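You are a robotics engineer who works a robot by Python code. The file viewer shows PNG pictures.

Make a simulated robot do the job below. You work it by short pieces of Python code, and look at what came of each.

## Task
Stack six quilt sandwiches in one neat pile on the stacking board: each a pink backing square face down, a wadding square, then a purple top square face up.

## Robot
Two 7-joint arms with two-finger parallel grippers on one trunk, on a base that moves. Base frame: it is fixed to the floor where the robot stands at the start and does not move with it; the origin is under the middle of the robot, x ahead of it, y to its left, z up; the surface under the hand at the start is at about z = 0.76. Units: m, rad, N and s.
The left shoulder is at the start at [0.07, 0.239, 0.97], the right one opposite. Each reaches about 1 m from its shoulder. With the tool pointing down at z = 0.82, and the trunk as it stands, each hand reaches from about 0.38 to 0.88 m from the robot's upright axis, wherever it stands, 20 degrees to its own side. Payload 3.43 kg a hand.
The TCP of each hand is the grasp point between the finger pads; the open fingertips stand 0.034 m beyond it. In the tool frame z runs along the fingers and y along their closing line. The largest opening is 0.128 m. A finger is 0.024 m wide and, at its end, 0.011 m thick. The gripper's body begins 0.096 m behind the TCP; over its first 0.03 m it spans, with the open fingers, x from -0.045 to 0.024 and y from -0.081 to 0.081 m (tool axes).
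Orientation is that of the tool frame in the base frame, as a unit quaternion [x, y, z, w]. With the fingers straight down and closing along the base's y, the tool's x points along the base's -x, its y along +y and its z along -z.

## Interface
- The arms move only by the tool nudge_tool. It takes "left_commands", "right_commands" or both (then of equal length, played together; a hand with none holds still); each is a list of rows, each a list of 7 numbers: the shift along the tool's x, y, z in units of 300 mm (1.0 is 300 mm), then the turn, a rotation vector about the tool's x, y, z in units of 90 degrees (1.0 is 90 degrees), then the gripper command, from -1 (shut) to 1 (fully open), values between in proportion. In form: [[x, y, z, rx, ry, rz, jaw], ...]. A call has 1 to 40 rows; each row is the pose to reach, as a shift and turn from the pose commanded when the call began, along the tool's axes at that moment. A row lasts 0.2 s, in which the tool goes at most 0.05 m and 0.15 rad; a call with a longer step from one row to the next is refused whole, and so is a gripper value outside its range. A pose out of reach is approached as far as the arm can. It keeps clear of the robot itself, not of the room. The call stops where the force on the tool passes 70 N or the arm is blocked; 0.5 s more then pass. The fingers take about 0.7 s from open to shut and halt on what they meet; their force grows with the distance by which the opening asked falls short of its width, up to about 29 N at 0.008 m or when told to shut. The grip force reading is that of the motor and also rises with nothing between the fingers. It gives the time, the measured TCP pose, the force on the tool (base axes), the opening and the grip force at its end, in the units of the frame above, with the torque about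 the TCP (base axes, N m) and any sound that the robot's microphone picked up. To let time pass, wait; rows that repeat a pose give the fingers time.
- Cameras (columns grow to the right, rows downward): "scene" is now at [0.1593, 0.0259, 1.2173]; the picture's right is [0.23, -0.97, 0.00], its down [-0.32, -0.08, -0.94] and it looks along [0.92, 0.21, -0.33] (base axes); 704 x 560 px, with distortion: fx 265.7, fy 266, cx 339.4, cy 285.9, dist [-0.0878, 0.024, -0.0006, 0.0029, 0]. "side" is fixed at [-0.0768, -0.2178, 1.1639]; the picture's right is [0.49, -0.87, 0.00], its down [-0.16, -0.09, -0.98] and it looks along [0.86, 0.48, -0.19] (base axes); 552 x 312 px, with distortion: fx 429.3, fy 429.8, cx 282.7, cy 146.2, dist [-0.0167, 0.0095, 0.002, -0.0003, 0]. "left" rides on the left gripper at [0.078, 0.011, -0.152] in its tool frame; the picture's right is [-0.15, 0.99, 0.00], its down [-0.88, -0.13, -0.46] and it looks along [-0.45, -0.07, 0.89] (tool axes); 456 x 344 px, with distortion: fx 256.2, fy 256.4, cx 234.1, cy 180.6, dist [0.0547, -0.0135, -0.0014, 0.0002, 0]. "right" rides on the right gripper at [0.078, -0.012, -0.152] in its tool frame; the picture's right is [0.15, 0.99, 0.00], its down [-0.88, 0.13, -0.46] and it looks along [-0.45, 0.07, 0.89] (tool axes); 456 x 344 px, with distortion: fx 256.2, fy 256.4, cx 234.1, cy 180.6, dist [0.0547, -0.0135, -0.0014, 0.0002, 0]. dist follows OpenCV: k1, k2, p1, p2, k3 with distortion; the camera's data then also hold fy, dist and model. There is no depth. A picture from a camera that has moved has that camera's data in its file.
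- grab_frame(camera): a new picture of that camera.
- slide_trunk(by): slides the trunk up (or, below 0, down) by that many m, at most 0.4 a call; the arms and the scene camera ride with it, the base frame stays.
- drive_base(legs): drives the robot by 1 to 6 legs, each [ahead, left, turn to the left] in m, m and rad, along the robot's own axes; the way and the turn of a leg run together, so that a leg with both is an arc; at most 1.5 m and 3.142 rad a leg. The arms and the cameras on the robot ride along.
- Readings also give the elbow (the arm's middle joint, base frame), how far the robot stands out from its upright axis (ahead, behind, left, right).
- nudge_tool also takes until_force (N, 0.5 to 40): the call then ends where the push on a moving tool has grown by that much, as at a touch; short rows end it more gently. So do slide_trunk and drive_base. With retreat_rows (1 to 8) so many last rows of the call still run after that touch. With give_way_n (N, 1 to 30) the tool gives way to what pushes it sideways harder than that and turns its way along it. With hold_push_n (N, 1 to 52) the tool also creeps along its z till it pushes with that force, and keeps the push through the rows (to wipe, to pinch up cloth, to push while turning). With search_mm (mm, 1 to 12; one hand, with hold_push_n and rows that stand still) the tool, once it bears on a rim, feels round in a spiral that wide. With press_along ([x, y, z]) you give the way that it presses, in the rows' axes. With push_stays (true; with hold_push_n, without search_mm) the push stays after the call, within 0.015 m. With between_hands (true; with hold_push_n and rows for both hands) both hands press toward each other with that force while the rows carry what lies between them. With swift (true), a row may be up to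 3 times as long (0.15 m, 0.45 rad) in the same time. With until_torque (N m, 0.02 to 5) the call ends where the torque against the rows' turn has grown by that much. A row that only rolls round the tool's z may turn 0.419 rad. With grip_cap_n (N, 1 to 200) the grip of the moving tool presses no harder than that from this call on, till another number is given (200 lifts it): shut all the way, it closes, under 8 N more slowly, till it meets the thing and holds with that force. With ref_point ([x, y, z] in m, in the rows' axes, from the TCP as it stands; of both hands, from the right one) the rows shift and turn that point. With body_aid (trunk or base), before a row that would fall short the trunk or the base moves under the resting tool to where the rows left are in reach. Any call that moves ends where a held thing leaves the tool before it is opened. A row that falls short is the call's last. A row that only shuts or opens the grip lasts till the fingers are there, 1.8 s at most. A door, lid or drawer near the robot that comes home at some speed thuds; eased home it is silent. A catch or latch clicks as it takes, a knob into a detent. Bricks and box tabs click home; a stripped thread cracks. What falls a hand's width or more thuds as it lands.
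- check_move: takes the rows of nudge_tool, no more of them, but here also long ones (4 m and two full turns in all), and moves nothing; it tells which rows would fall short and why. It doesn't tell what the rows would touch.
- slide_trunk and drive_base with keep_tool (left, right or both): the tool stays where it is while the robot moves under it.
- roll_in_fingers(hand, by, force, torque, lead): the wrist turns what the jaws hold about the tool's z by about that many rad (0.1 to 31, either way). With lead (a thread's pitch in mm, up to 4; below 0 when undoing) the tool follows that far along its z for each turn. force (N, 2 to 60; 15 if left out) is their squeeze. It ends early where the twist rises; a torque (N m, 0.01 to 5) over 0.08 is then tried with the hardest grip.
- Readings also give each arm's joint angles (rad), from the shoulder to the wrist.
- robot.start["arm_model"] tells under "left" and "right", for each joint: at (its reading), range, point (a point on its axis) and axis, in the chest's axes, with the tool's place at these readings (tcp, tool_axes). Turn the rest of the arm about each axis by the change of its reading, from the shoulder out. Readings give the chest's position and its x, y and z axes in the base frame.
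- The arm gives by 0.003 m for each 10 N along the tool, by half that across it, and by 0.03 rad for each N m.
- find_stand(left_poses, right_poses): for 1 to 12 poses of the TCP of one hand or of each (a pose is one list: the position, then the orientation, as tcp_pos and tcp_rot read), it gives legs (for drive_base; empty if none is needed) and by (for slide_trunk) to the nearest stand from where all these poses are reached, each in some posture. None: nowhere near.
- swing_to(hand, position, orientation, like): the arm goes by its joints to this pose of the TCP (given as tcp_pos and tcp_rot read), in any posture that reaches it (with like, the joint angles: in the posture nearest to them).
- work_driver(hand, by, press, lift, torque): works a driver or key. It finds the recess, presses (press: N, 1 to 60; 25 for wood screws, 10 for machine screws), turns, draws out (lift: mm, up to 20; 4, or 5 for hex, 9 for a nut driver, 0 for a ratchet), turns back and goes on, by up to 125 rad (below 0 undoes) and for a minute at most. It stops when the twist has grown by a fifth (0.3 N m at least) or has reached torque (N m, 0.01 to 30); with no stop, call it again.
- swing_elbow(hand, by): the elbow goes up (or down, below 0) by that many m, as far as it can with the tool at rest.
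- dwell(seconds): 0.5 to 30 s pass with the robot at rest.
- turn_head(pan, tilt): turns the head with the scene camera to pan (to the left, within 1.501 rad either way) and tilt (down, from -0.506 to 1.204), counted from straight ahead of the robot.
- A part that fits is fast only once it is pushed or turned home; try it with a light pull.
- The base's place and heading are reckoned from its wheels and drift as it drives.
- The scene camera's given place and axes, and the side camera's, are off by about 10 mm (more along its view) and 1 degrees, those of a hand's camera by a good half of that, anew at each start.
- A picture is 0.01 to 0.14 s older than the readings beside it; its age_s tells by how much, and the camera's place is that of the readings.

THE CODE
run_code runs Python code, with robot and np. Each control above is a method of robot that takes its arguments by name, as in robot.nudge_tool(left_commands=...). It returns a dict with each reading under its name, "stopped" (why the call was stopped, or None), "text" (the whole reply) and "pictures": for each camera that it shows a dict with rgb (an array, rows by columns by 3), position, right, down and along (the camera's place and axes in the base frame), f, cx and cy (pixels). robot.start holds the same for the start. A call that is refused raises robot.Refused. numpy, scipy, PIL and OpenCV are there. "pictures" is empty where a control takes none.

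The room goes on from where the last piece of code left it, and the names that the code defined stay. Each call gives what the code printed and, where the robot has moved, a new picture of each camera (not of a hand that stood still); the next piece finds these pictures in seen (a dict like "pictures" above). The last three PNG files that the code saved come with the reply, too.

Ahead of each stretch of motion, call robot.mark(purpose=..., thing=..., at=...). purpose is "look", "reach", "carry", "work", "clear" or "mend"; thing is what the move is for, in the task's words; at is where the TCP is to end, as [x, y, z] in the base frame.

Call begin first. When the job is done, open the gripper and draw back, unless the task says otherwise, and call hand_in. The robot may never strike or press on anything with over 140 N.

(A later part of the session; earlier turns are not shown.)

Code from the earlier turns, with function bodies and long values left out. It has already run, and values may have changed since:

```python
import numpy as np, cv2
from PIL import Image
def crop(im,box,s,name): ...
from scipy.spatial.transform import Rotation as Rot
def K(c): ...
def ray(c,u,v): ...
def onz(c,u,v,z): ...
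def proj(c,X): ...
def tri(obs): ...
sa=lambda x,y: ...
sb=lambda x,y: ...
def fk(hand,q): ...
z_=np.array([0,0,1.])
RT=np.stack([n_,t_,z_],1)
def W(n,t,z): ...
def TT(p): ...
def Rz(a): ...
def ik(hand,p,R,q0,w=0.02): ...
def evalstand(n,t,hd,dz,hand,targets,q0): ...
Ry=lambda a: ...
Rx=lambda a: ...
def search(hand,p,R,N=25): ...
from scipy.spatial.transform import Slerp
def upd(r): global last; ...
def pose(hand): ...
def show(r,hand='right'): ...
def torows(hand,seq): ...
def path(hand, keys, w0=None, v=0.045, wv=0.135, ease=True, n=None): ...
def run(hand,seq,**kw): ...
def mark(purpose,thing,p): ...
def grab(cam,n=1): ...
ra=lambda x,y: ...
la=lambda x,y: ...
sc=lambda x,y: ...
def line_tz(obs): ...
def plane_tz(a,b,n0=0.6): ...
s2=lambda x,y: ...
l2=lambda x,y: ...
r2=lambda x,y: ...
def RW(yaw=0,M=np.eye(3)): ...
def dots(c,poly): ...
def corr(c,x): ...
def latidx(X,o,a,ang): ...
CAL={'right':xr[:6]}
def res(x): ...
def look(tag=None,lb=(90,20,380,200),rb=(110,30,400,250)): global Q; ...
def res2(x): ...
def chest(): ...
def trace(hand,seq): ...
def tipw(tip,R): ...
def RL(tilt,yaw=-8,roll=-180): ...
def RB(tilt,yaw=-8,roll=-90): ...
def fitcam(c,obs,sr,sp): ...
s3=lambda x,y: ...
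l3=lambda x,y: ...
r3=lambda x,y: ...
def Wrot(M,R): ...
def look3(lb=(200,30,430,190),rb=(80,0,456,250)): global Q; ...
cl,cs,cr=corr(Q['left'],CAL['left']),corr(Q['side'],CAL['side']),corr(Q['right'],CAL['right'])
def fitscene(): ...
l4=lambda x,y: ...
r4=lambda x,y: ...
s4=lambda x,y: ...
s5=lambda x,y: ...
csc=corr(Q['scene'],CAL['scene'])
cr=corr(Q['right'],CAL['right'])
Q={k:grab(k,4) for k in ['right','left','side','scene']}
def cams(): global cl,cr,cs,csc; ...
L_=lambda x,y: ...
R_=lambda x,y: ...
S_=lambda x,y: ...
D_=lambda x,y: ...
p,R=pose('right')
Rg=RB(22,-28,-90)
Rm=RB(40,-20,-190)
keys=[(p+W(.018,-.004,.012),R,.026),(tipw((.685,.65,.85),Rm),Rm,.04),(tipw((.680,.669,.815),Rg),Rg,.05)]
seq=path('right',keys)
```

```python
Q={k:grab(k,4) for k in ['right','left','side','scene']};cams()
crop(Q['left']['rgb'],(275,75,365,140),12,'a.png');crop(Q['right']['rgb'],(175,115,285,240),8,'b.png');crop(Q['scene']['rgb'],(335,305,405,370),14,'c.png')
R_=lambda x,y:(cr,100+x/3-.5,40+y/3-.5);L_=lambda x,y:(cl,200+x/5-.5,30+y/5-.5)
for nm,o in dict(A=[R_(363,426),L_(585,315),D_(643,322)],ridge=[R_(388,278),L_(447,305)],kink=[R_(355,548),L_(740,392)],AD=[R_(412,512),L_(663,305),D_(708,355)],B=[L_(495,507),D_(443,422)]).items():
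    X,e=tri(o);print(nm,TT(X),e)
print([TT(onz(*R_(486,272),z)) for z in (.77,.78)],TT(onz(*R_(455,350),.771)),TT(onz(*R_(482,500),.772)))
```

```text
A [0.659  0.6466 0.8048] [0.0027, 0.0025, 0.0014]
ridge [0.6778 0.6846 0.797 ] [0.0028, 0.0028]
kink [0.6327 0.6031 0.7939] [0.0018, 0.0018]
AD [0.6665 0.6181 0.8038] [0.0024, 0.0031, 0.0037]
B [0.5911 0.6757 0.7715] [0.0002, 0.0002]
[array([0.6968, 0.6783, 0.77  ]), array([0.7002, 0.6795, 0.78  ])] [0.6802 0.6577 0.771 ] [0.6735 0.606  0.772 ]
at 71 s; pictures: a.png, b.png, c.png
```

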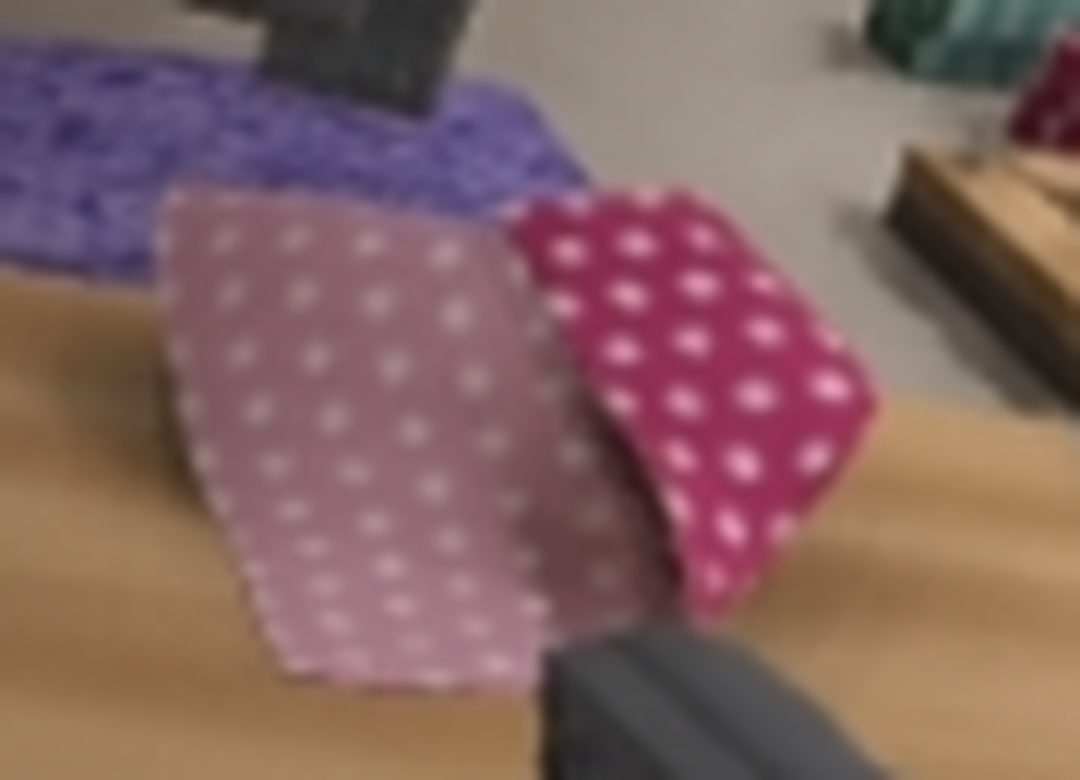

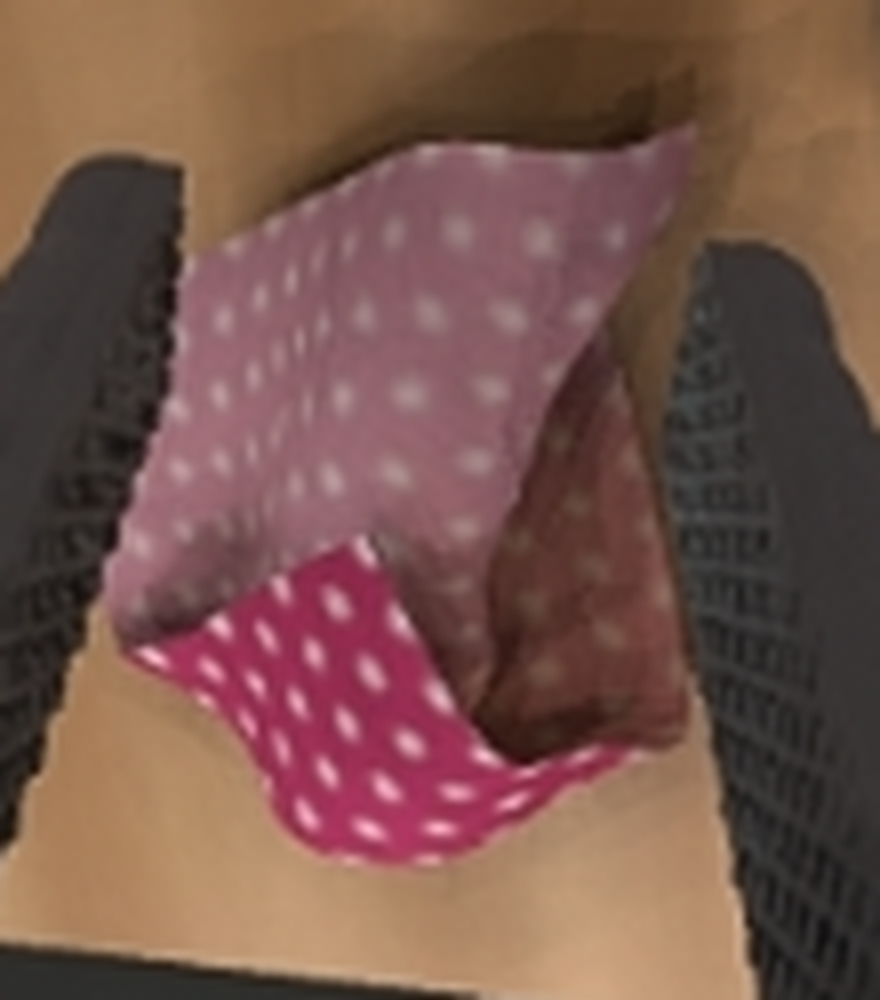

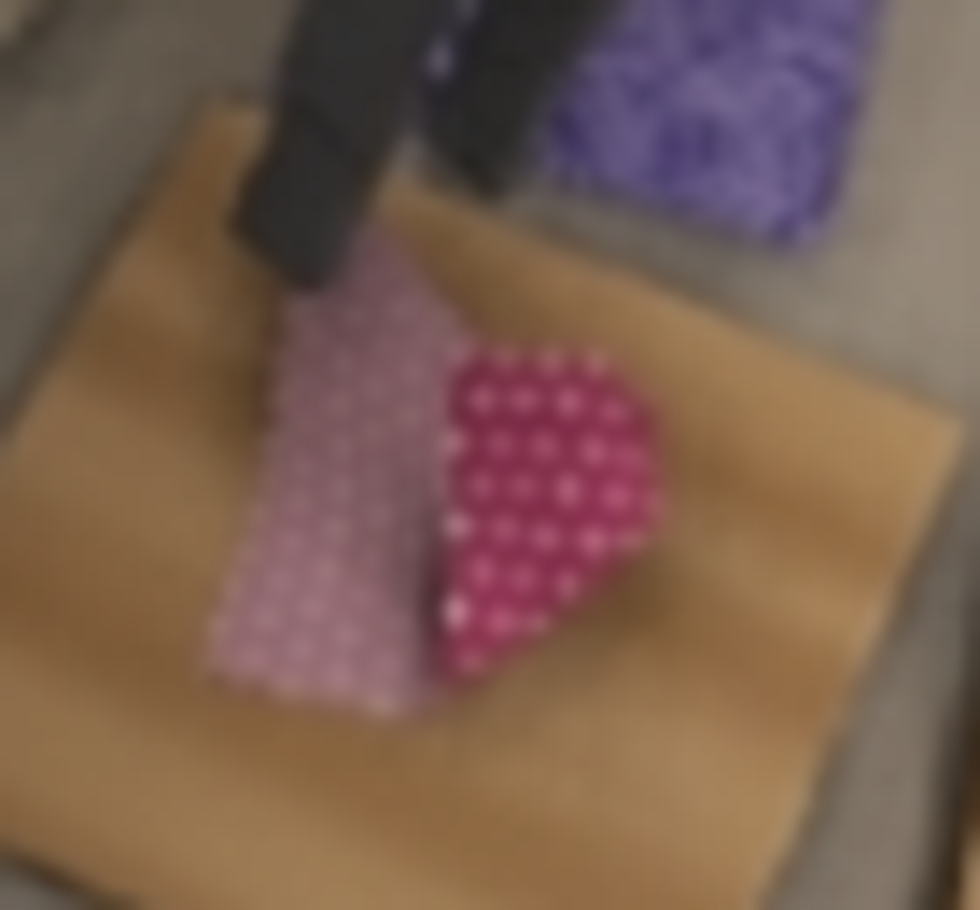

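```python
k1=(tipw((.683,.677,.785),Rg),Rg,.046)
mark('mend','pink backing square',k1[0])
r=run('right',path('right',[k1],v=.02))
p,R=pose('right')
r=run('right',[(p,R,0),(p,R,0)])
look3(rb=(100,40,400,250))
```

```text
right t=71.9 ntz [0.6944 0.6694 0.816 ] rot [ -13.8   22.5 -116.4] F [ 0.2 -0.9  2.2] w 0.0454 gf 0.1 elb [0.76 0.32 1.16] q [ 1.09  1.02 -1.57  1.79 -1.54  1.06  0.39] stop None
right t=72.9 ntz [0.6947 0.6693 0.8158] rot [ -13.8   22.4 -116.5] F [ 1.   0.1 -1.2] w 0.002 gf 29.0 elb [0.76 0.32 1.16] q [ 1.09  1.02 -1.57  1.79 -1.54  1.06  0.39] stop None
at 73 s; pictures: scene, right, side, a.png, b.png, c.png
```

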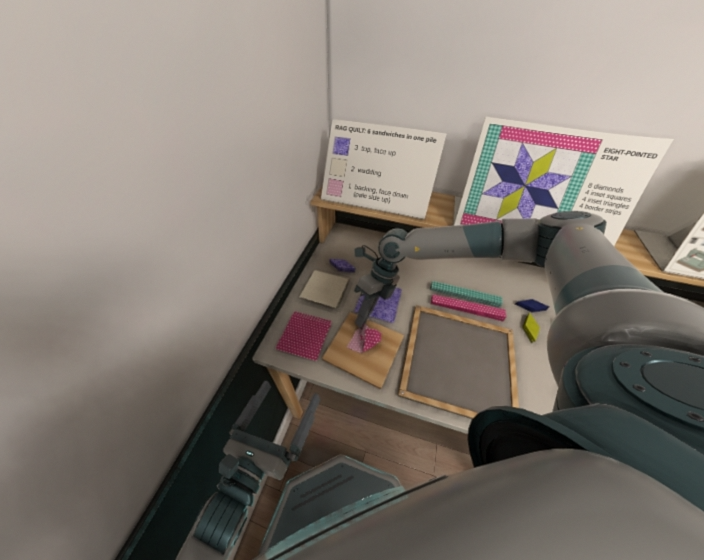

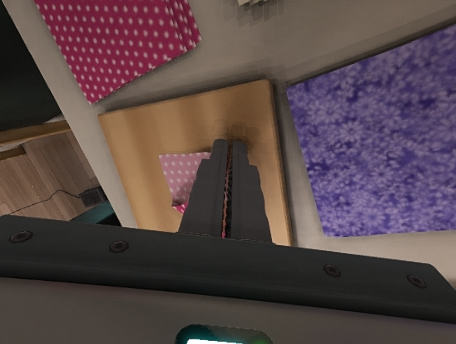

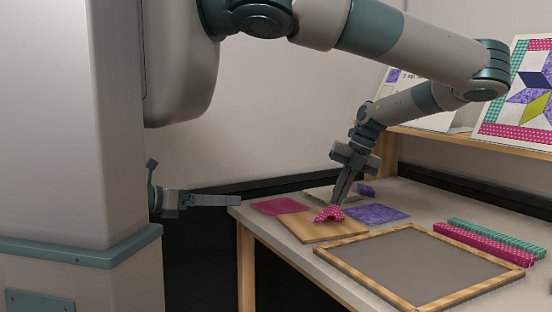

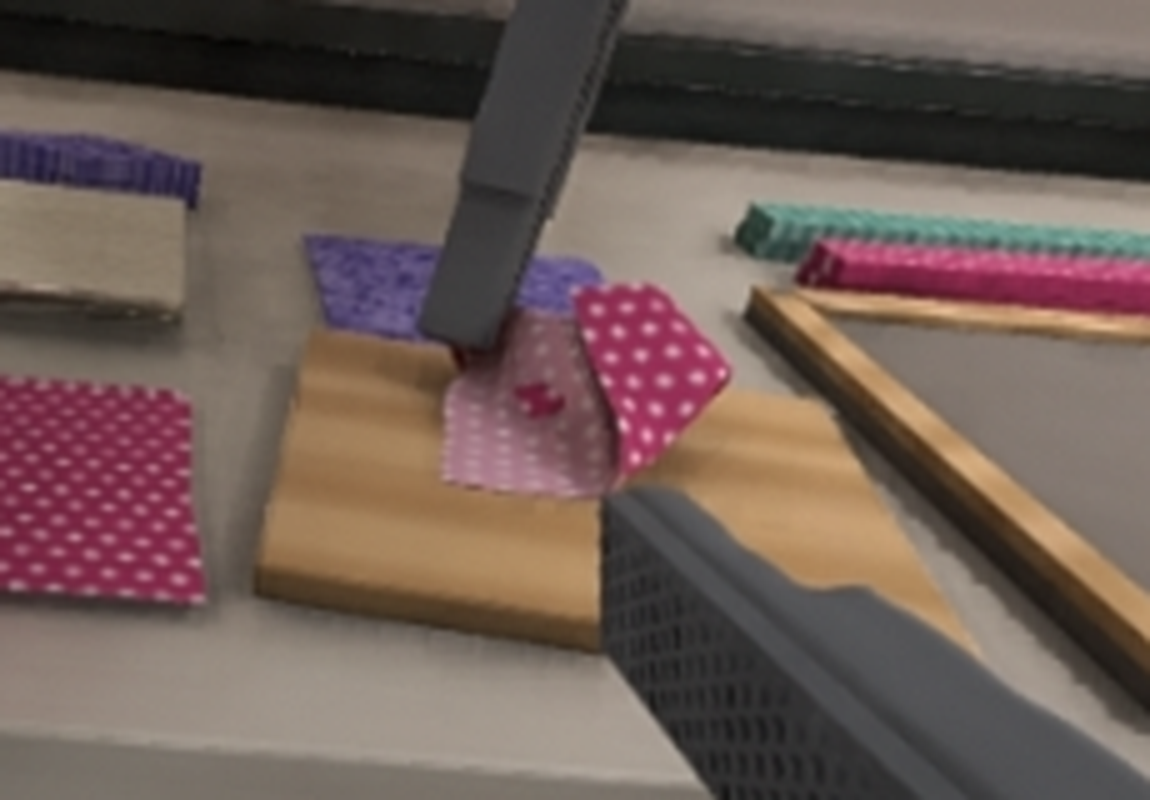

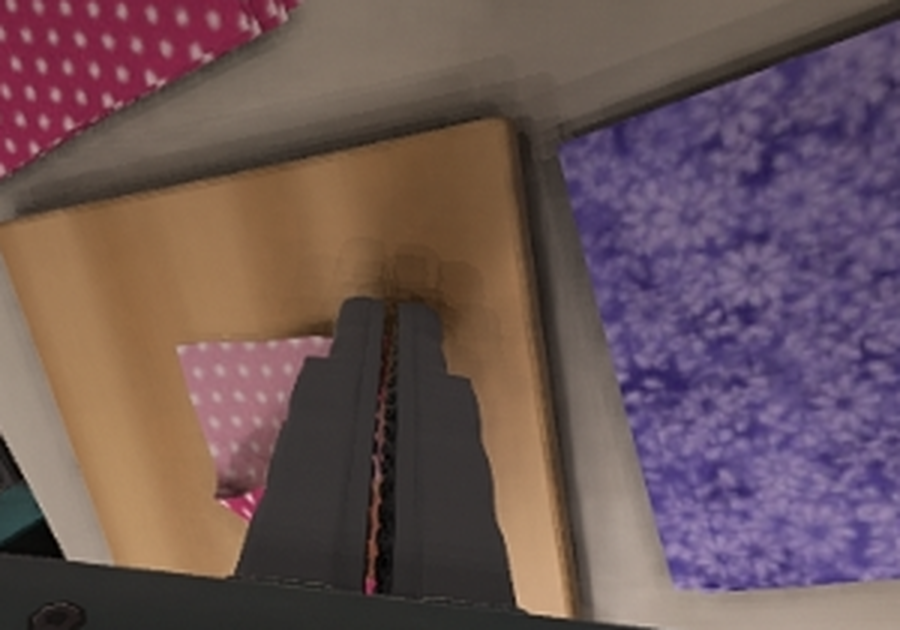

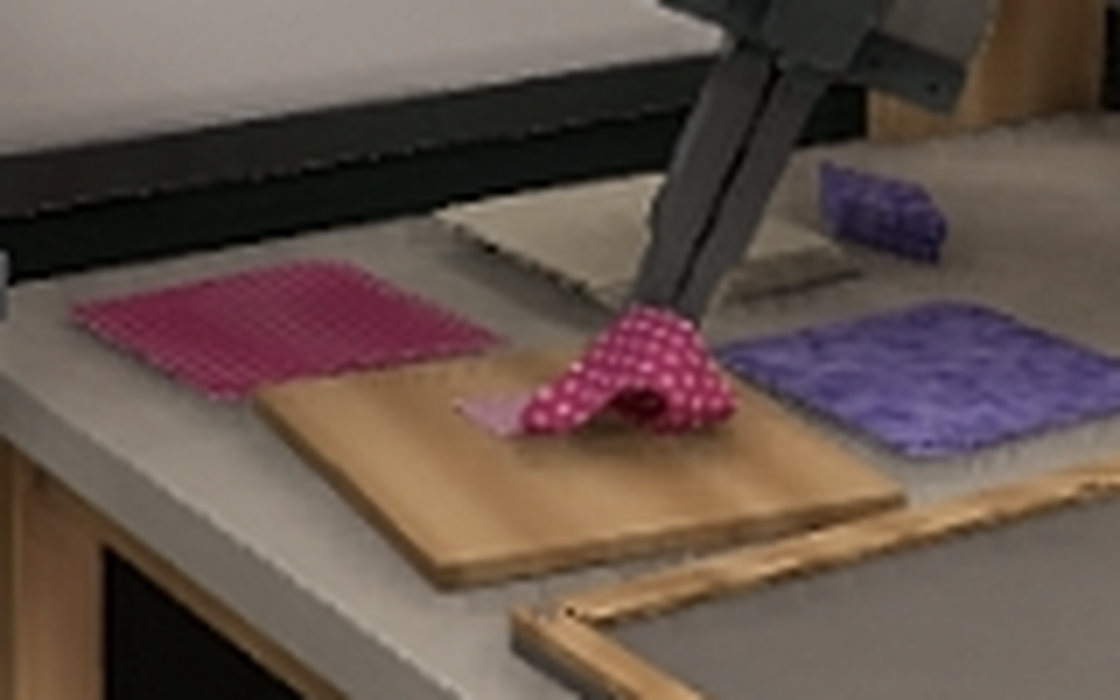

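```python
Rh=RB(25,-45,-90)
k1=(tipw((.625,.655,.935),Rh),Rh,0)
mark('mend','pink backing square',k1[0])
p,R=pose('right')
r=run('right',path('right',[(p+W(-.015,-.005,.06),R,0),k1],w0=0,v=.035))
look3(lb=(190,0,420,180),rb=(100,40,400,250))
```

```text
right t=75.0 ntz [0.6357 0.6441 0.9658] rot [ -12.1   29.8 -132.4] F [-0.3 -0.2  1.6] w 0.002 gf 29.0 elb [0.75 0.24 1.22] q [ 1.26  1.23 -1.48  2.23 -1.53  1.1   0.95] stop None
at 76 s; pictures: scene, right, side, a.png, b.png, c.png
```

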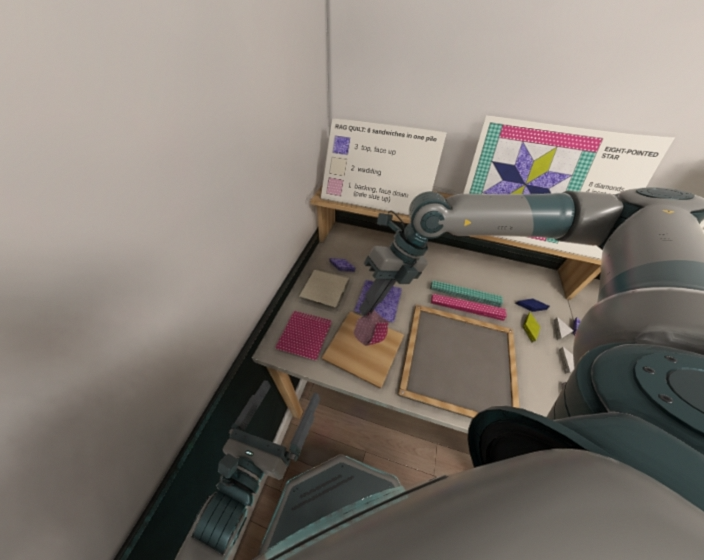

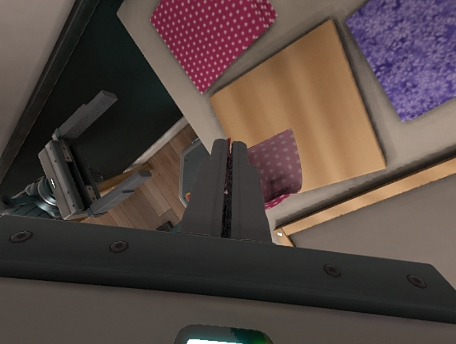

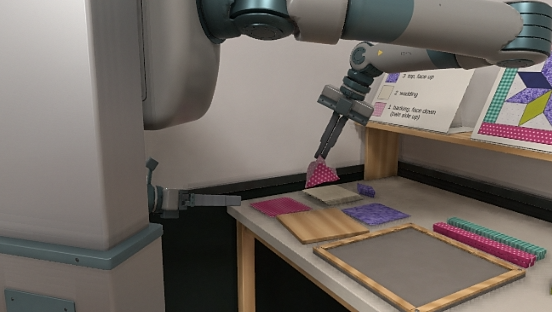

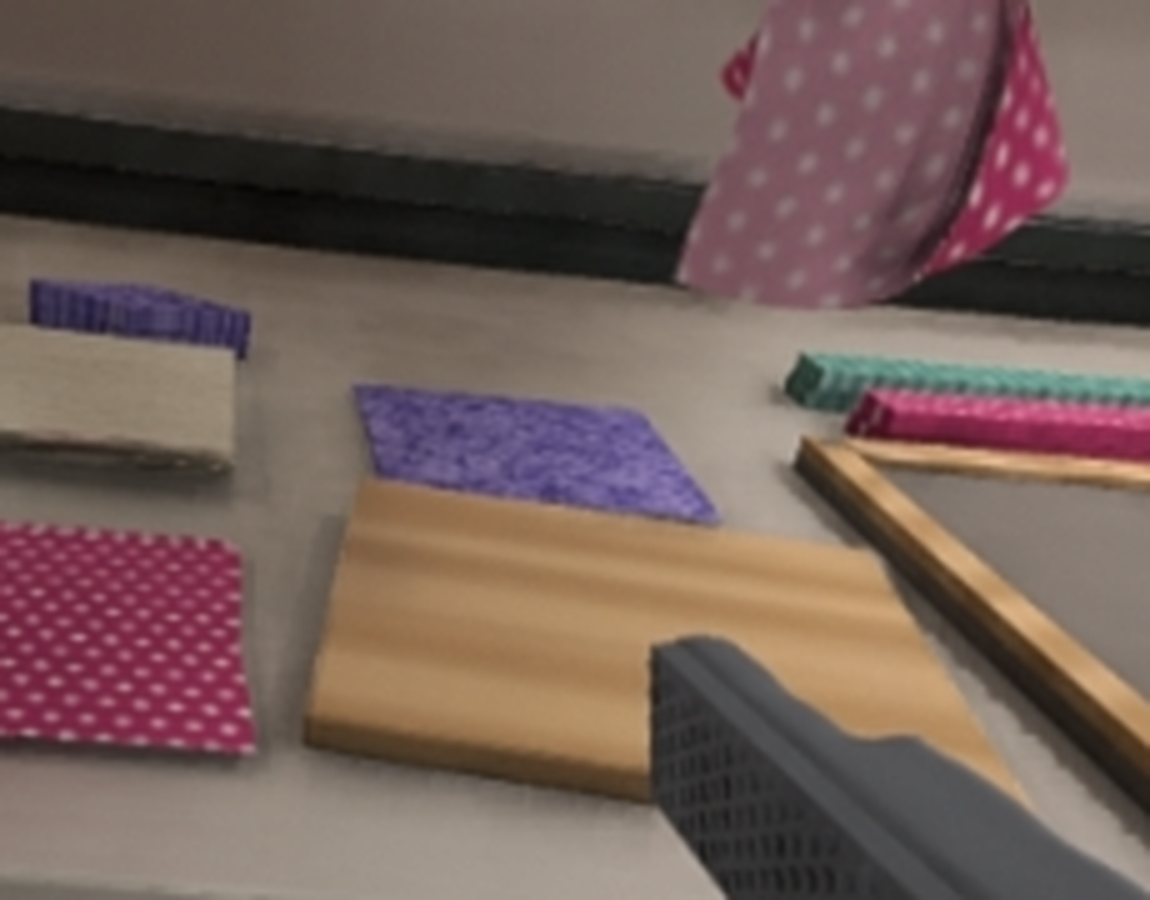

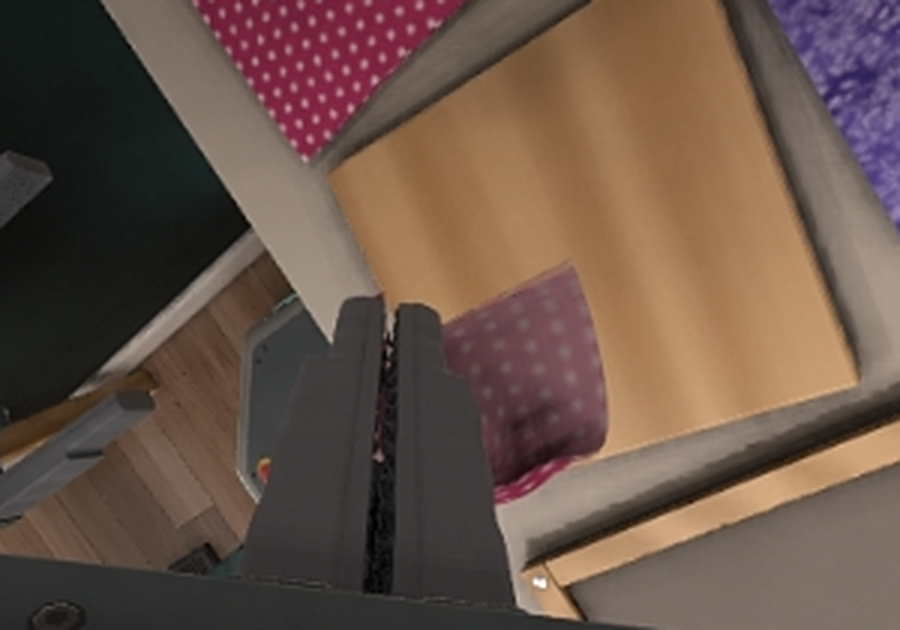

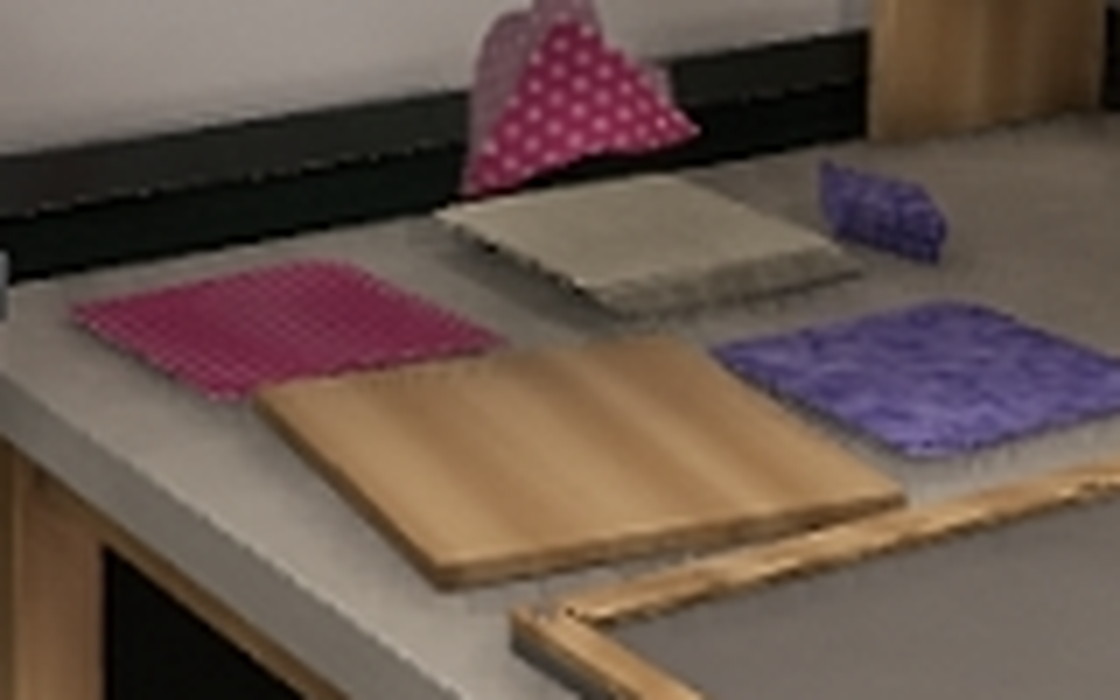

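```python
Q={k:grab(k,5) for k in ['right','left','side','scene']};cams()
crop(Q['left']['rgb'],(315,0,415,70),11,'a.png');crop(Q['side']['rgb'],(295,145,350,195),18,'b.png');crop(Q['scene']['rgb'],(345,300,400,352),18,'c.png')
```

```text
at 77 s; pictures: a.png, b.png, c.png
```

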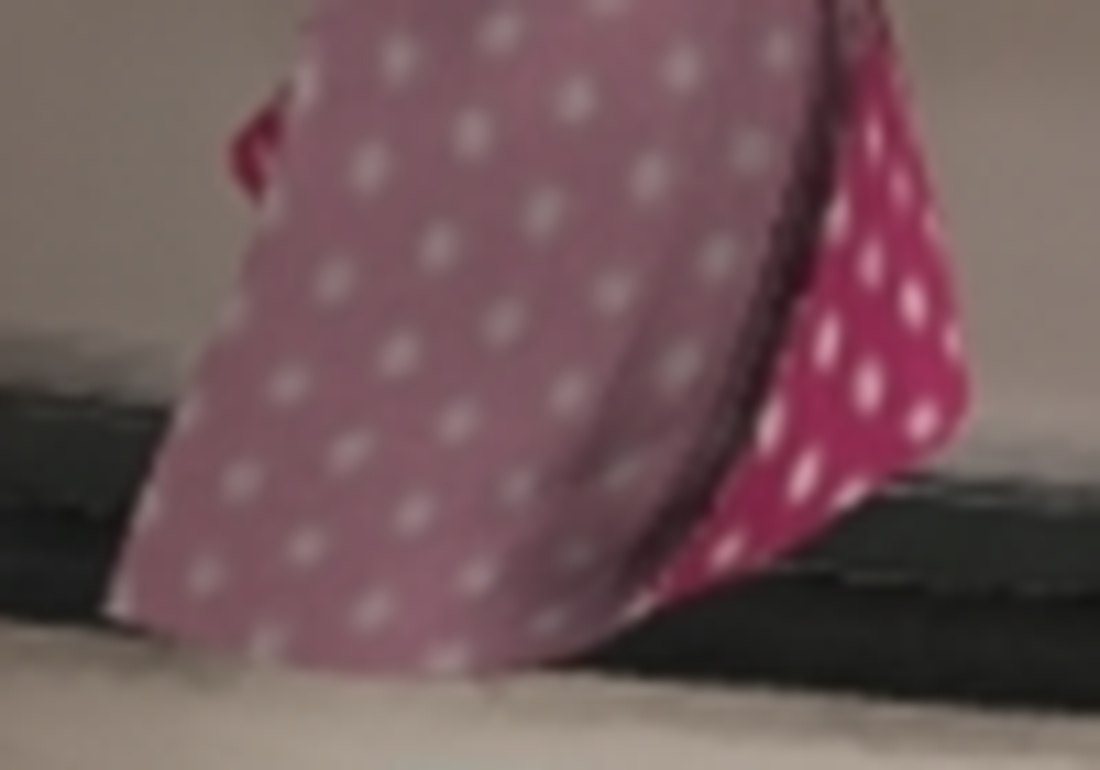

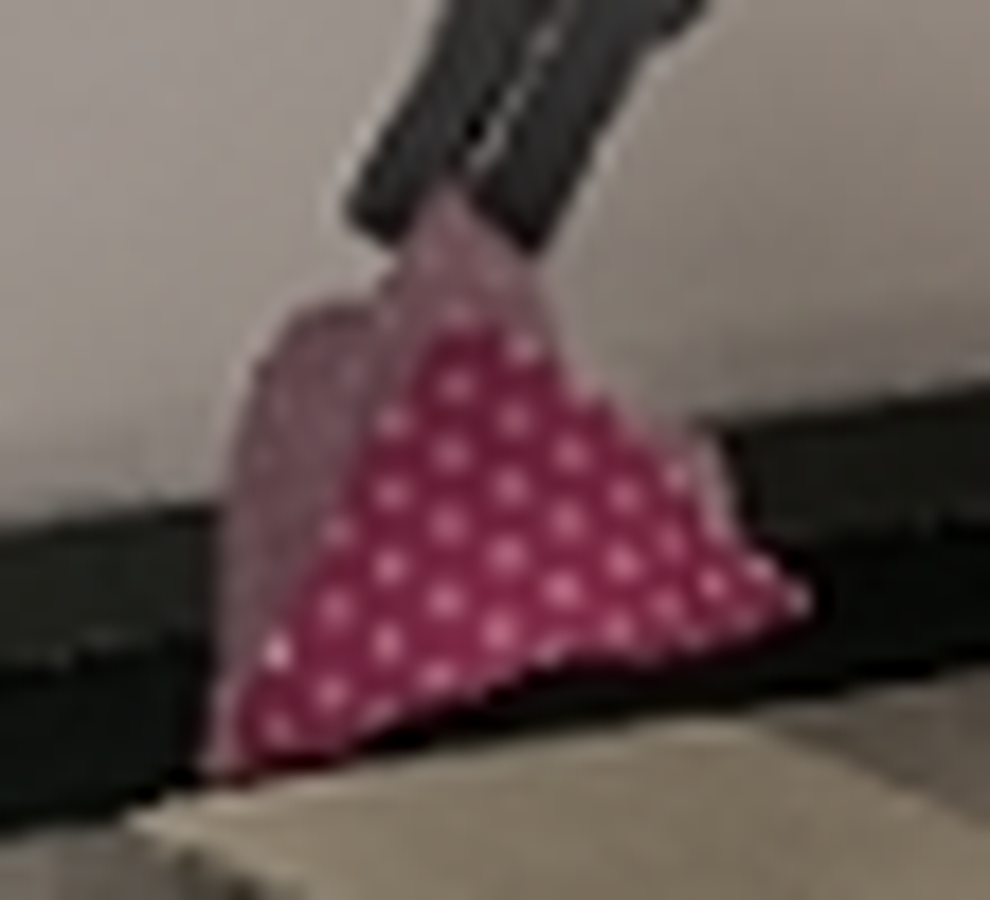

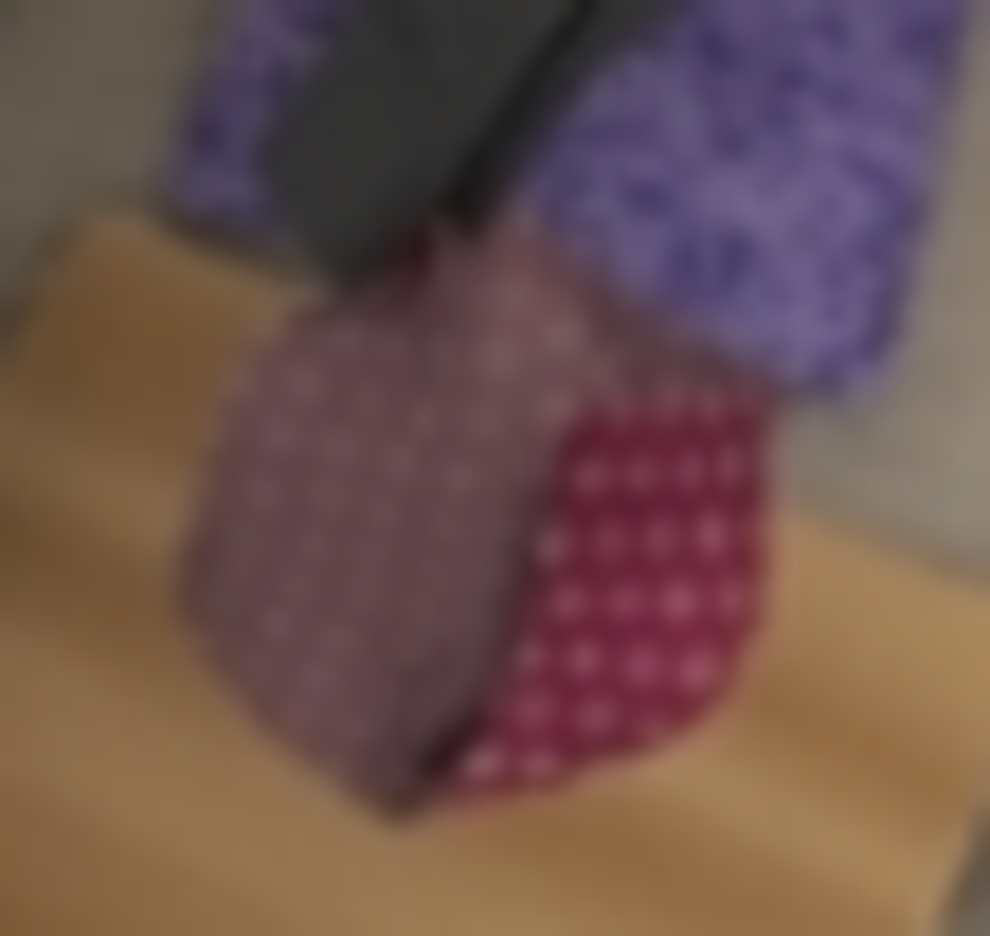

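```python
Rh=RB(22,-69,-90)
keys=[(tipw((.612,.680,.865),RB(25,-62)),RB(25,-62),0),(tipw((.628,.662,.818),Rh),Rh,0),(tipw((.647,.639,.787),Rh),Rh,0)]
mark('mend','pink backing square',keys[-1][0])
r=run('right',path('right',keys,w0=0,v=.03))
p,R=pose('right')
Rv=RW(-90-69)
seq=[(p,R,.02),(p+z_*.004,R,.035)]
end=tipw((.603,.644,.84),Rv);Sl=Slerp([0,1],Rot.from_matrix([R,Rv]))
for s,h in ((.1,.3),(.35,.65),(.7,.9),(1,1)):
    x=p*(1-s)+end*s;x[2]=p[2]*(1-h)+end[2]*h;seq.append((x,Sl(s).as_matrix(),.035+.025*s))
r=run('right',seq)
Q={k:grab(k,3) for k in ['right','left','side','scene']};cams()
crop(Q['left']['rgb'],(255,75,375,150),10,'a.png');crop(Q['right']['rgb'],(140,60,330,240),6,'b.png');crop(Q['side']['rgb'],(240,160,400,260),7,'c.png')
```

```text
right t=78.6 ntz [0.6495 0.6276 0.8176] rot [  -5.5   30.4 -156.4] F [ 0.5  0.4 -0.4] w 0.002 gf 29.1 elb [0.74 0.24 1.17] q [ 1.    1.19 -1.61  2.15 -2.05  0.84  1.46] stop None
right t=80.8 ntz [0.6035 0.643  0.8738] rot [   0.5    0.1 -158.9] F [-0.   0.2 -0.9] w 0.0604 gf 0.0 elb [0.77 0.35 1.17] q [ 1.2   0.94 -1.64  2.3  -1.99  1.45  1.82] stop None
at 81 s; pictures: scene, right, side, a.png, b.png, c.png
```

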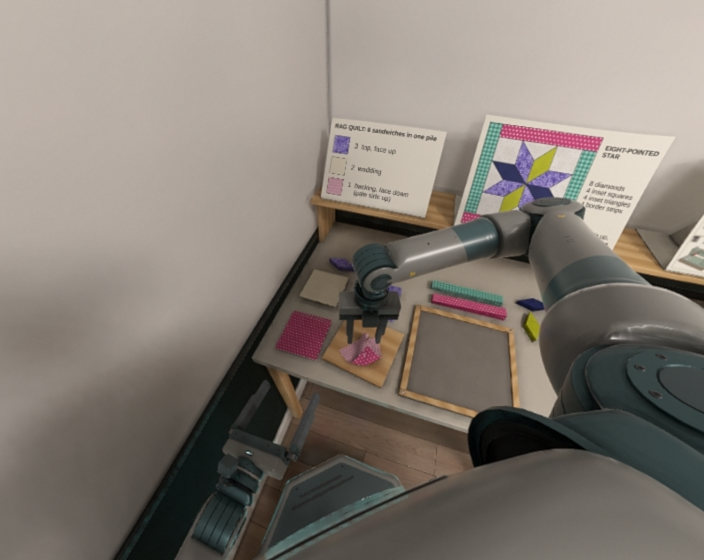

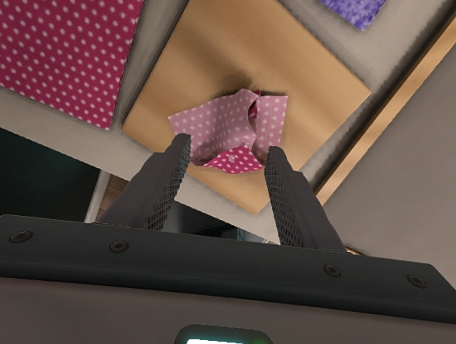

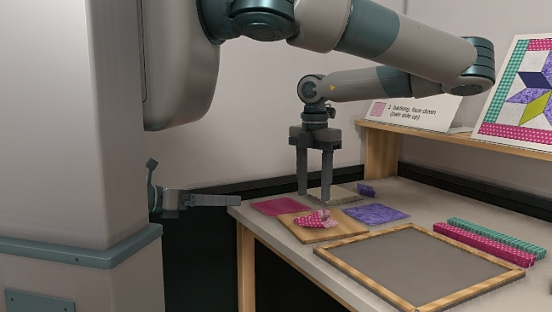

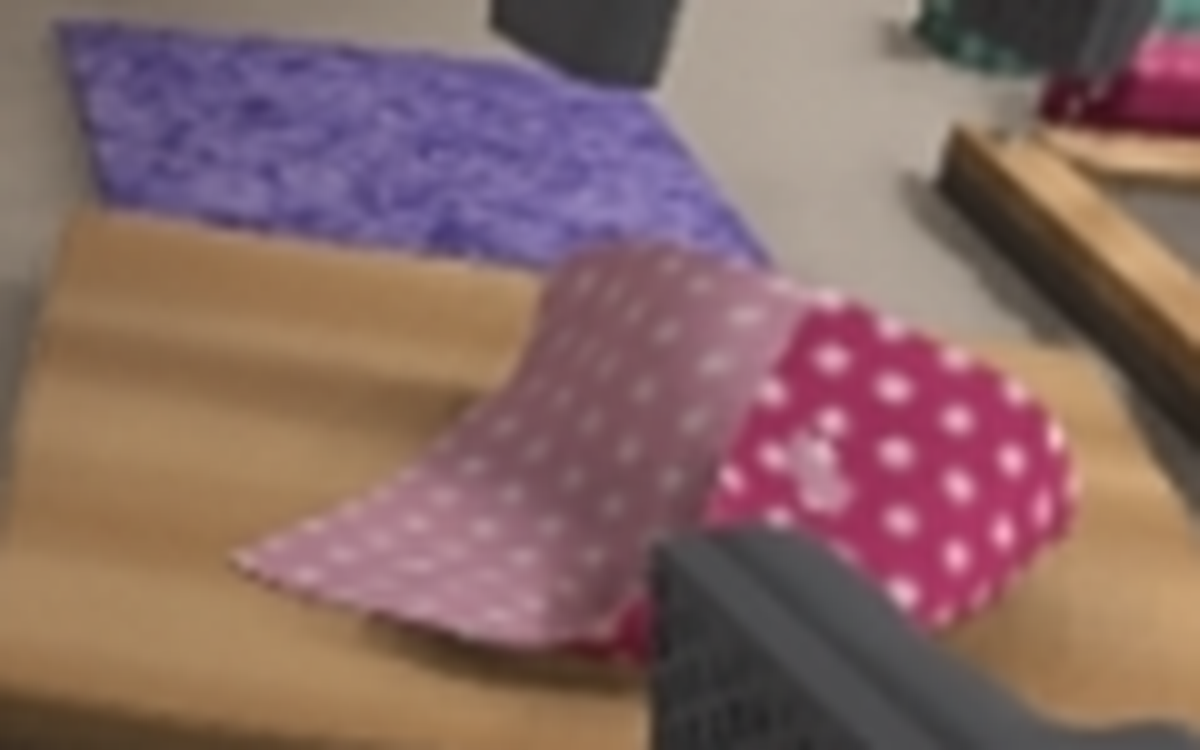

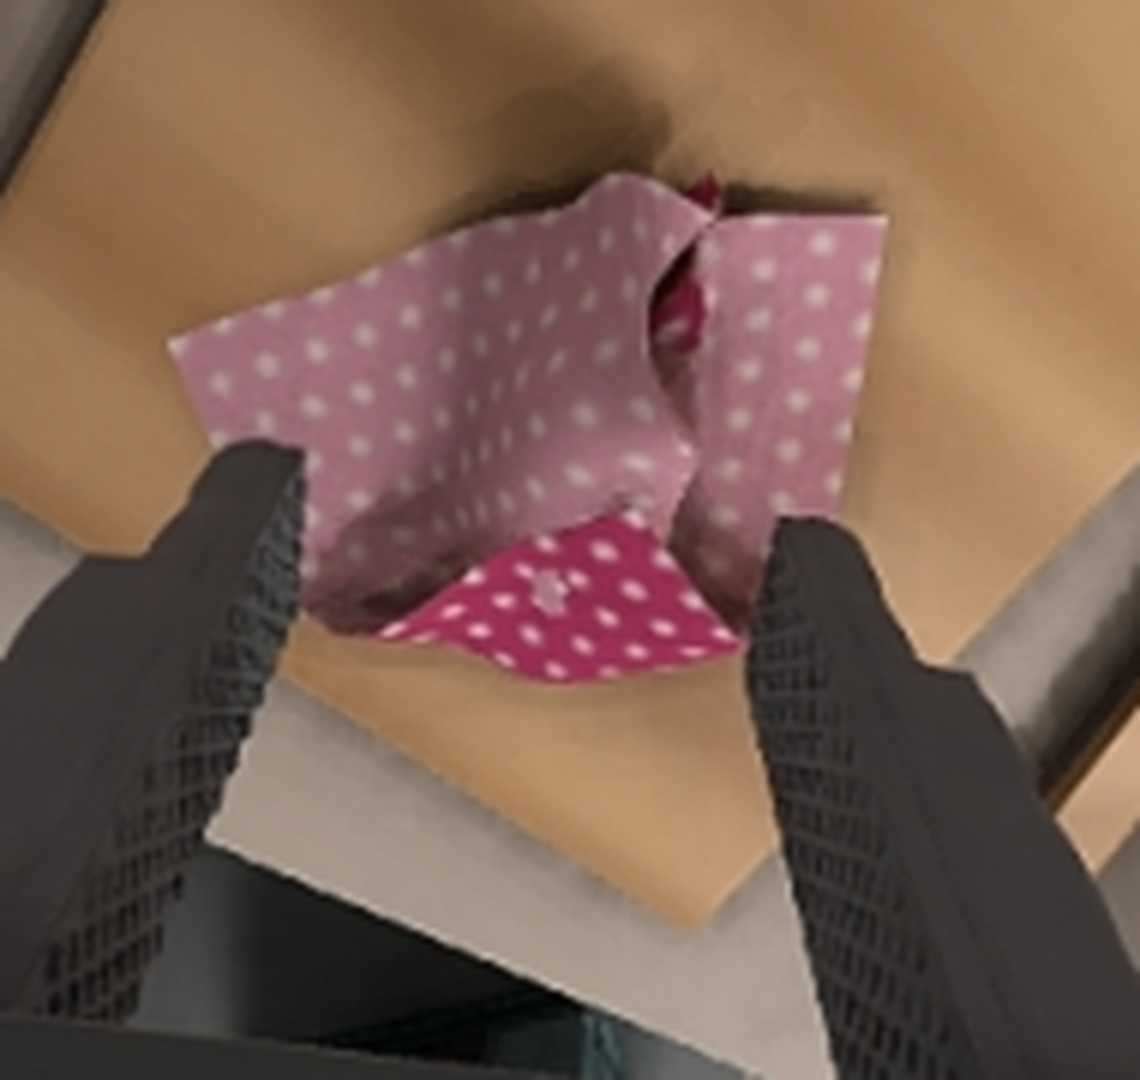

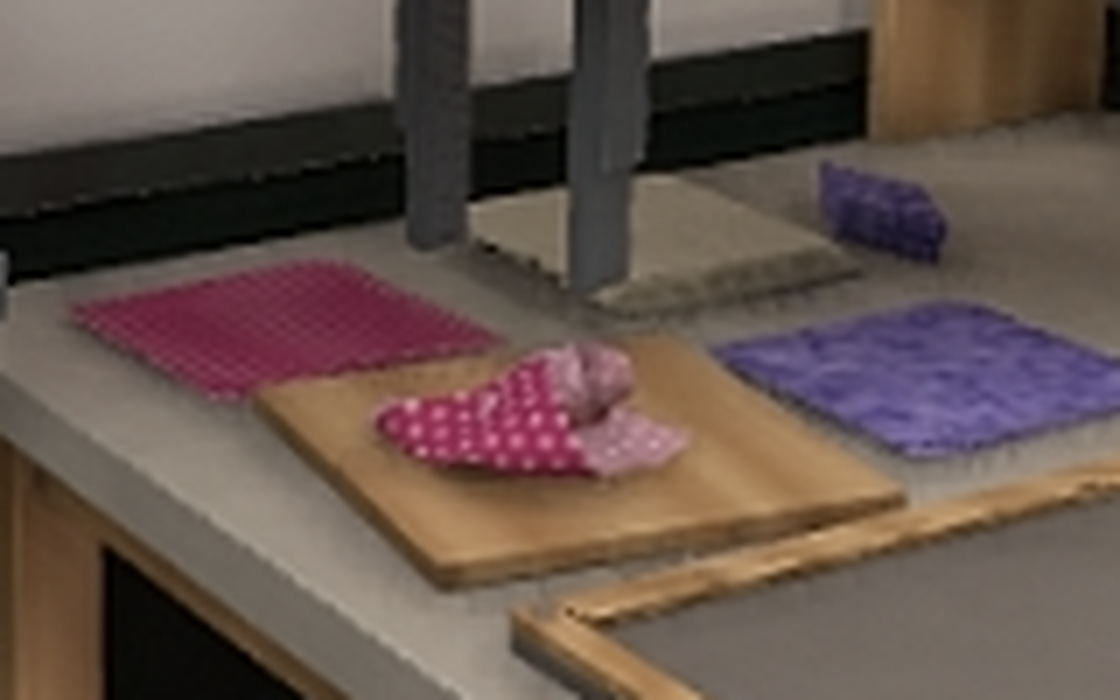

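```python
R_=lambda x,y:(cr,140+x/6-.5,60+y/6-.5);L_=lambda x,y:(cl,255+x/10-.5,75+y/10-.5)
for nm,o in dict(B=[R_(170,340),L_(232,558)],D=[R_(887,215),D_(690,437)],A=[R_(625,510),L_(815,297),D_(545,358)],ADf=[R_(748,645),D_(600,475)],ridge=[R_(620,175),L_(560,260)],K=[R_(695,460)],ABf=[R_(330,630),L_(540,645)]).items():
    if len(o)>1: X,e=tri(o);print(nm,TT(X),e)
def topview(c,z,ctr=(.622,.641),half=.11,s=4000,name=None,marks=()):
    N=int(2*half*s);g=np.arange(N)/s
    nn,tt=np.meshgrid(ctr[0]+half-g,ctr[1]+half-g,indexing='ij')
    X=np.stack([nn.ravel(),tt.ravel(),np.full(N*N,z)],1)@RT.T
    Y=(X-c['position'])@np.stack([c['right'],c['down'],c['along']],1)
    x=Y[:,0]/Y[:,2];y=Y[:,1]/Y[:,2];k1,k2,p1,p2,_=c['dist'];r2=x*x+y*y;f=1+k1*r2+k2*r2*r2
    u=(x*f+2*p1*x*y+p2*(r2+2*x*x))*c['f']+c['cx'];v=(y*f+p1*(r2+2*y*y)+2*p2*x*y)*c['fy']+c['cy']
    im=cv2.remap(c['rgb'],u.reshape(N,N).astype(np.float32),v.reshape(N,N).astype(np.float32),cv2.INTER_CUBIC)
    raw=im.copy()
    px=lambda n,t:(int(round((ctr[1]+half-t)*s)),int(round((ctr[0]+half-n)*s)))
    for a in np.arange(np.ceil((ctr[0]-half)*50)/50,ctr[0]+half,.02):
        cv2.putText(im,'%.2f'%a,(0,px(a,0)[1]+4),0,.45,(255,255,0),1)
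        for b in np.arange(np.ceil((ctr[1]-half)*50)/50,ctr[1]+half,.02): cv2.drawMarker(im,px(a,b),(255,255,0),0,5,1)
    for b in np.arange(np.ceil((ctr[1]-half)*50)/50,ctr[1]+half,.02): cv2.putText(im,'%.2f'%b,(px(0,b)[0]-16,12),0,.45,(255,255,0),1)
    for m in marks: cv2.polylines(im,[np.array([px(*q[:2]) for q in m],np.int32)],True,(0,255,0),1)
    if name: Image.fromarray(im).save(name)
    return raw
def sq(c,ang,a=.125): return np.array([[1,1],[1,-1],[-1,-1],[-1,1]])*a/2@Rz(ang)[:2,:2].T+np.array(c[:2])
topview(cr,.771,name='a.png',marks=[sq((.622,.641),-8)]);
```

```text
B [0.5886 0.7052 0.7712] [0.0005, 0.0005]
D [0.66   0.6145 0.7717] [0.0014, 0.0014]
A [0.608  0.6317 0.8066] [0.0016, 0.0018, 0.0008]
ADf [0.5959 0.5925 0.7787] [0.0069, 0.0069]
ridge [0.648  0.6543 0.7954] [0.0016, 0.0016]
ABf [0.5587 0.6657 0.7777] [0.0041, 0.0041]
at 81 s; pictures: a.png
```

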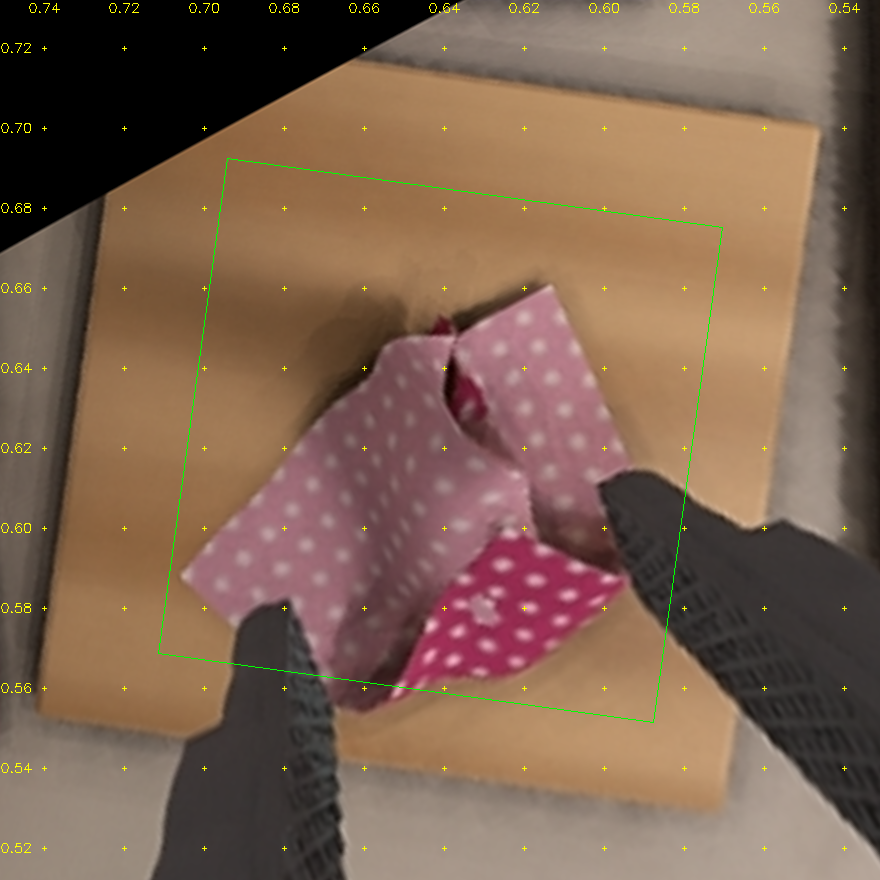

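```python
Rv=RW(-155.5)
mark('mend','pink backing square',W(.604,.6455,.805))
r=run('right',path('right',[(W(.604,.6455,.83),Rv,.076),(W(.604,.6455,.807),Rv,.076)],v=.03))
p,R=pose('right')
seq=[(p,R,.076)]
for s in np.linspace(0,1,7)[1:]: seq.append((p+s*W(.0045,-.0075,0),Wrot(Rz(6*s),R),.076+.046*s))
r=run('right',seq,hold_push_n=4)
def lookb(z=.771,marks=None,n=2):
    global Q
    Q={k:grab(k,n) for k in ['right','left','side']};cams()
    crop(Q['left']['rgb'],(230,50,400,160),7,'a.png');topview(cr,z,name='b.png',marks=marks or [sq((.622,.641),-8)]);crop(Q['side']['rgb'],(260,170,390,255),8,'c.png')
lookb()
```

```text
right t=82.1 ntz [0.6052 0.646  0.8074] rot [  -0.4   -0.3 -155.7] F [ 0.5 -0.4  0.5] w 0.0765 gf 0.1 elb [0.76 0.36 1.14] q [ 1.1   0.9  -1.7   2.18 -2.1   1.35  1.73] stop None
right t=84.1 ntz [0.6083 0.6386 0.8071] rot [  -0.4   -0.1 -149.5] F [-0.4  1.   4.6] w 0.1218 gf 0.0 elb [0.76 0.35 1.14] q [ 1.1   0.92 -1.71  2.18 -2.11  1.34  1.61] stop None
at 84 s; pictures: scene, right, side, a.png, b.png, c.png
```

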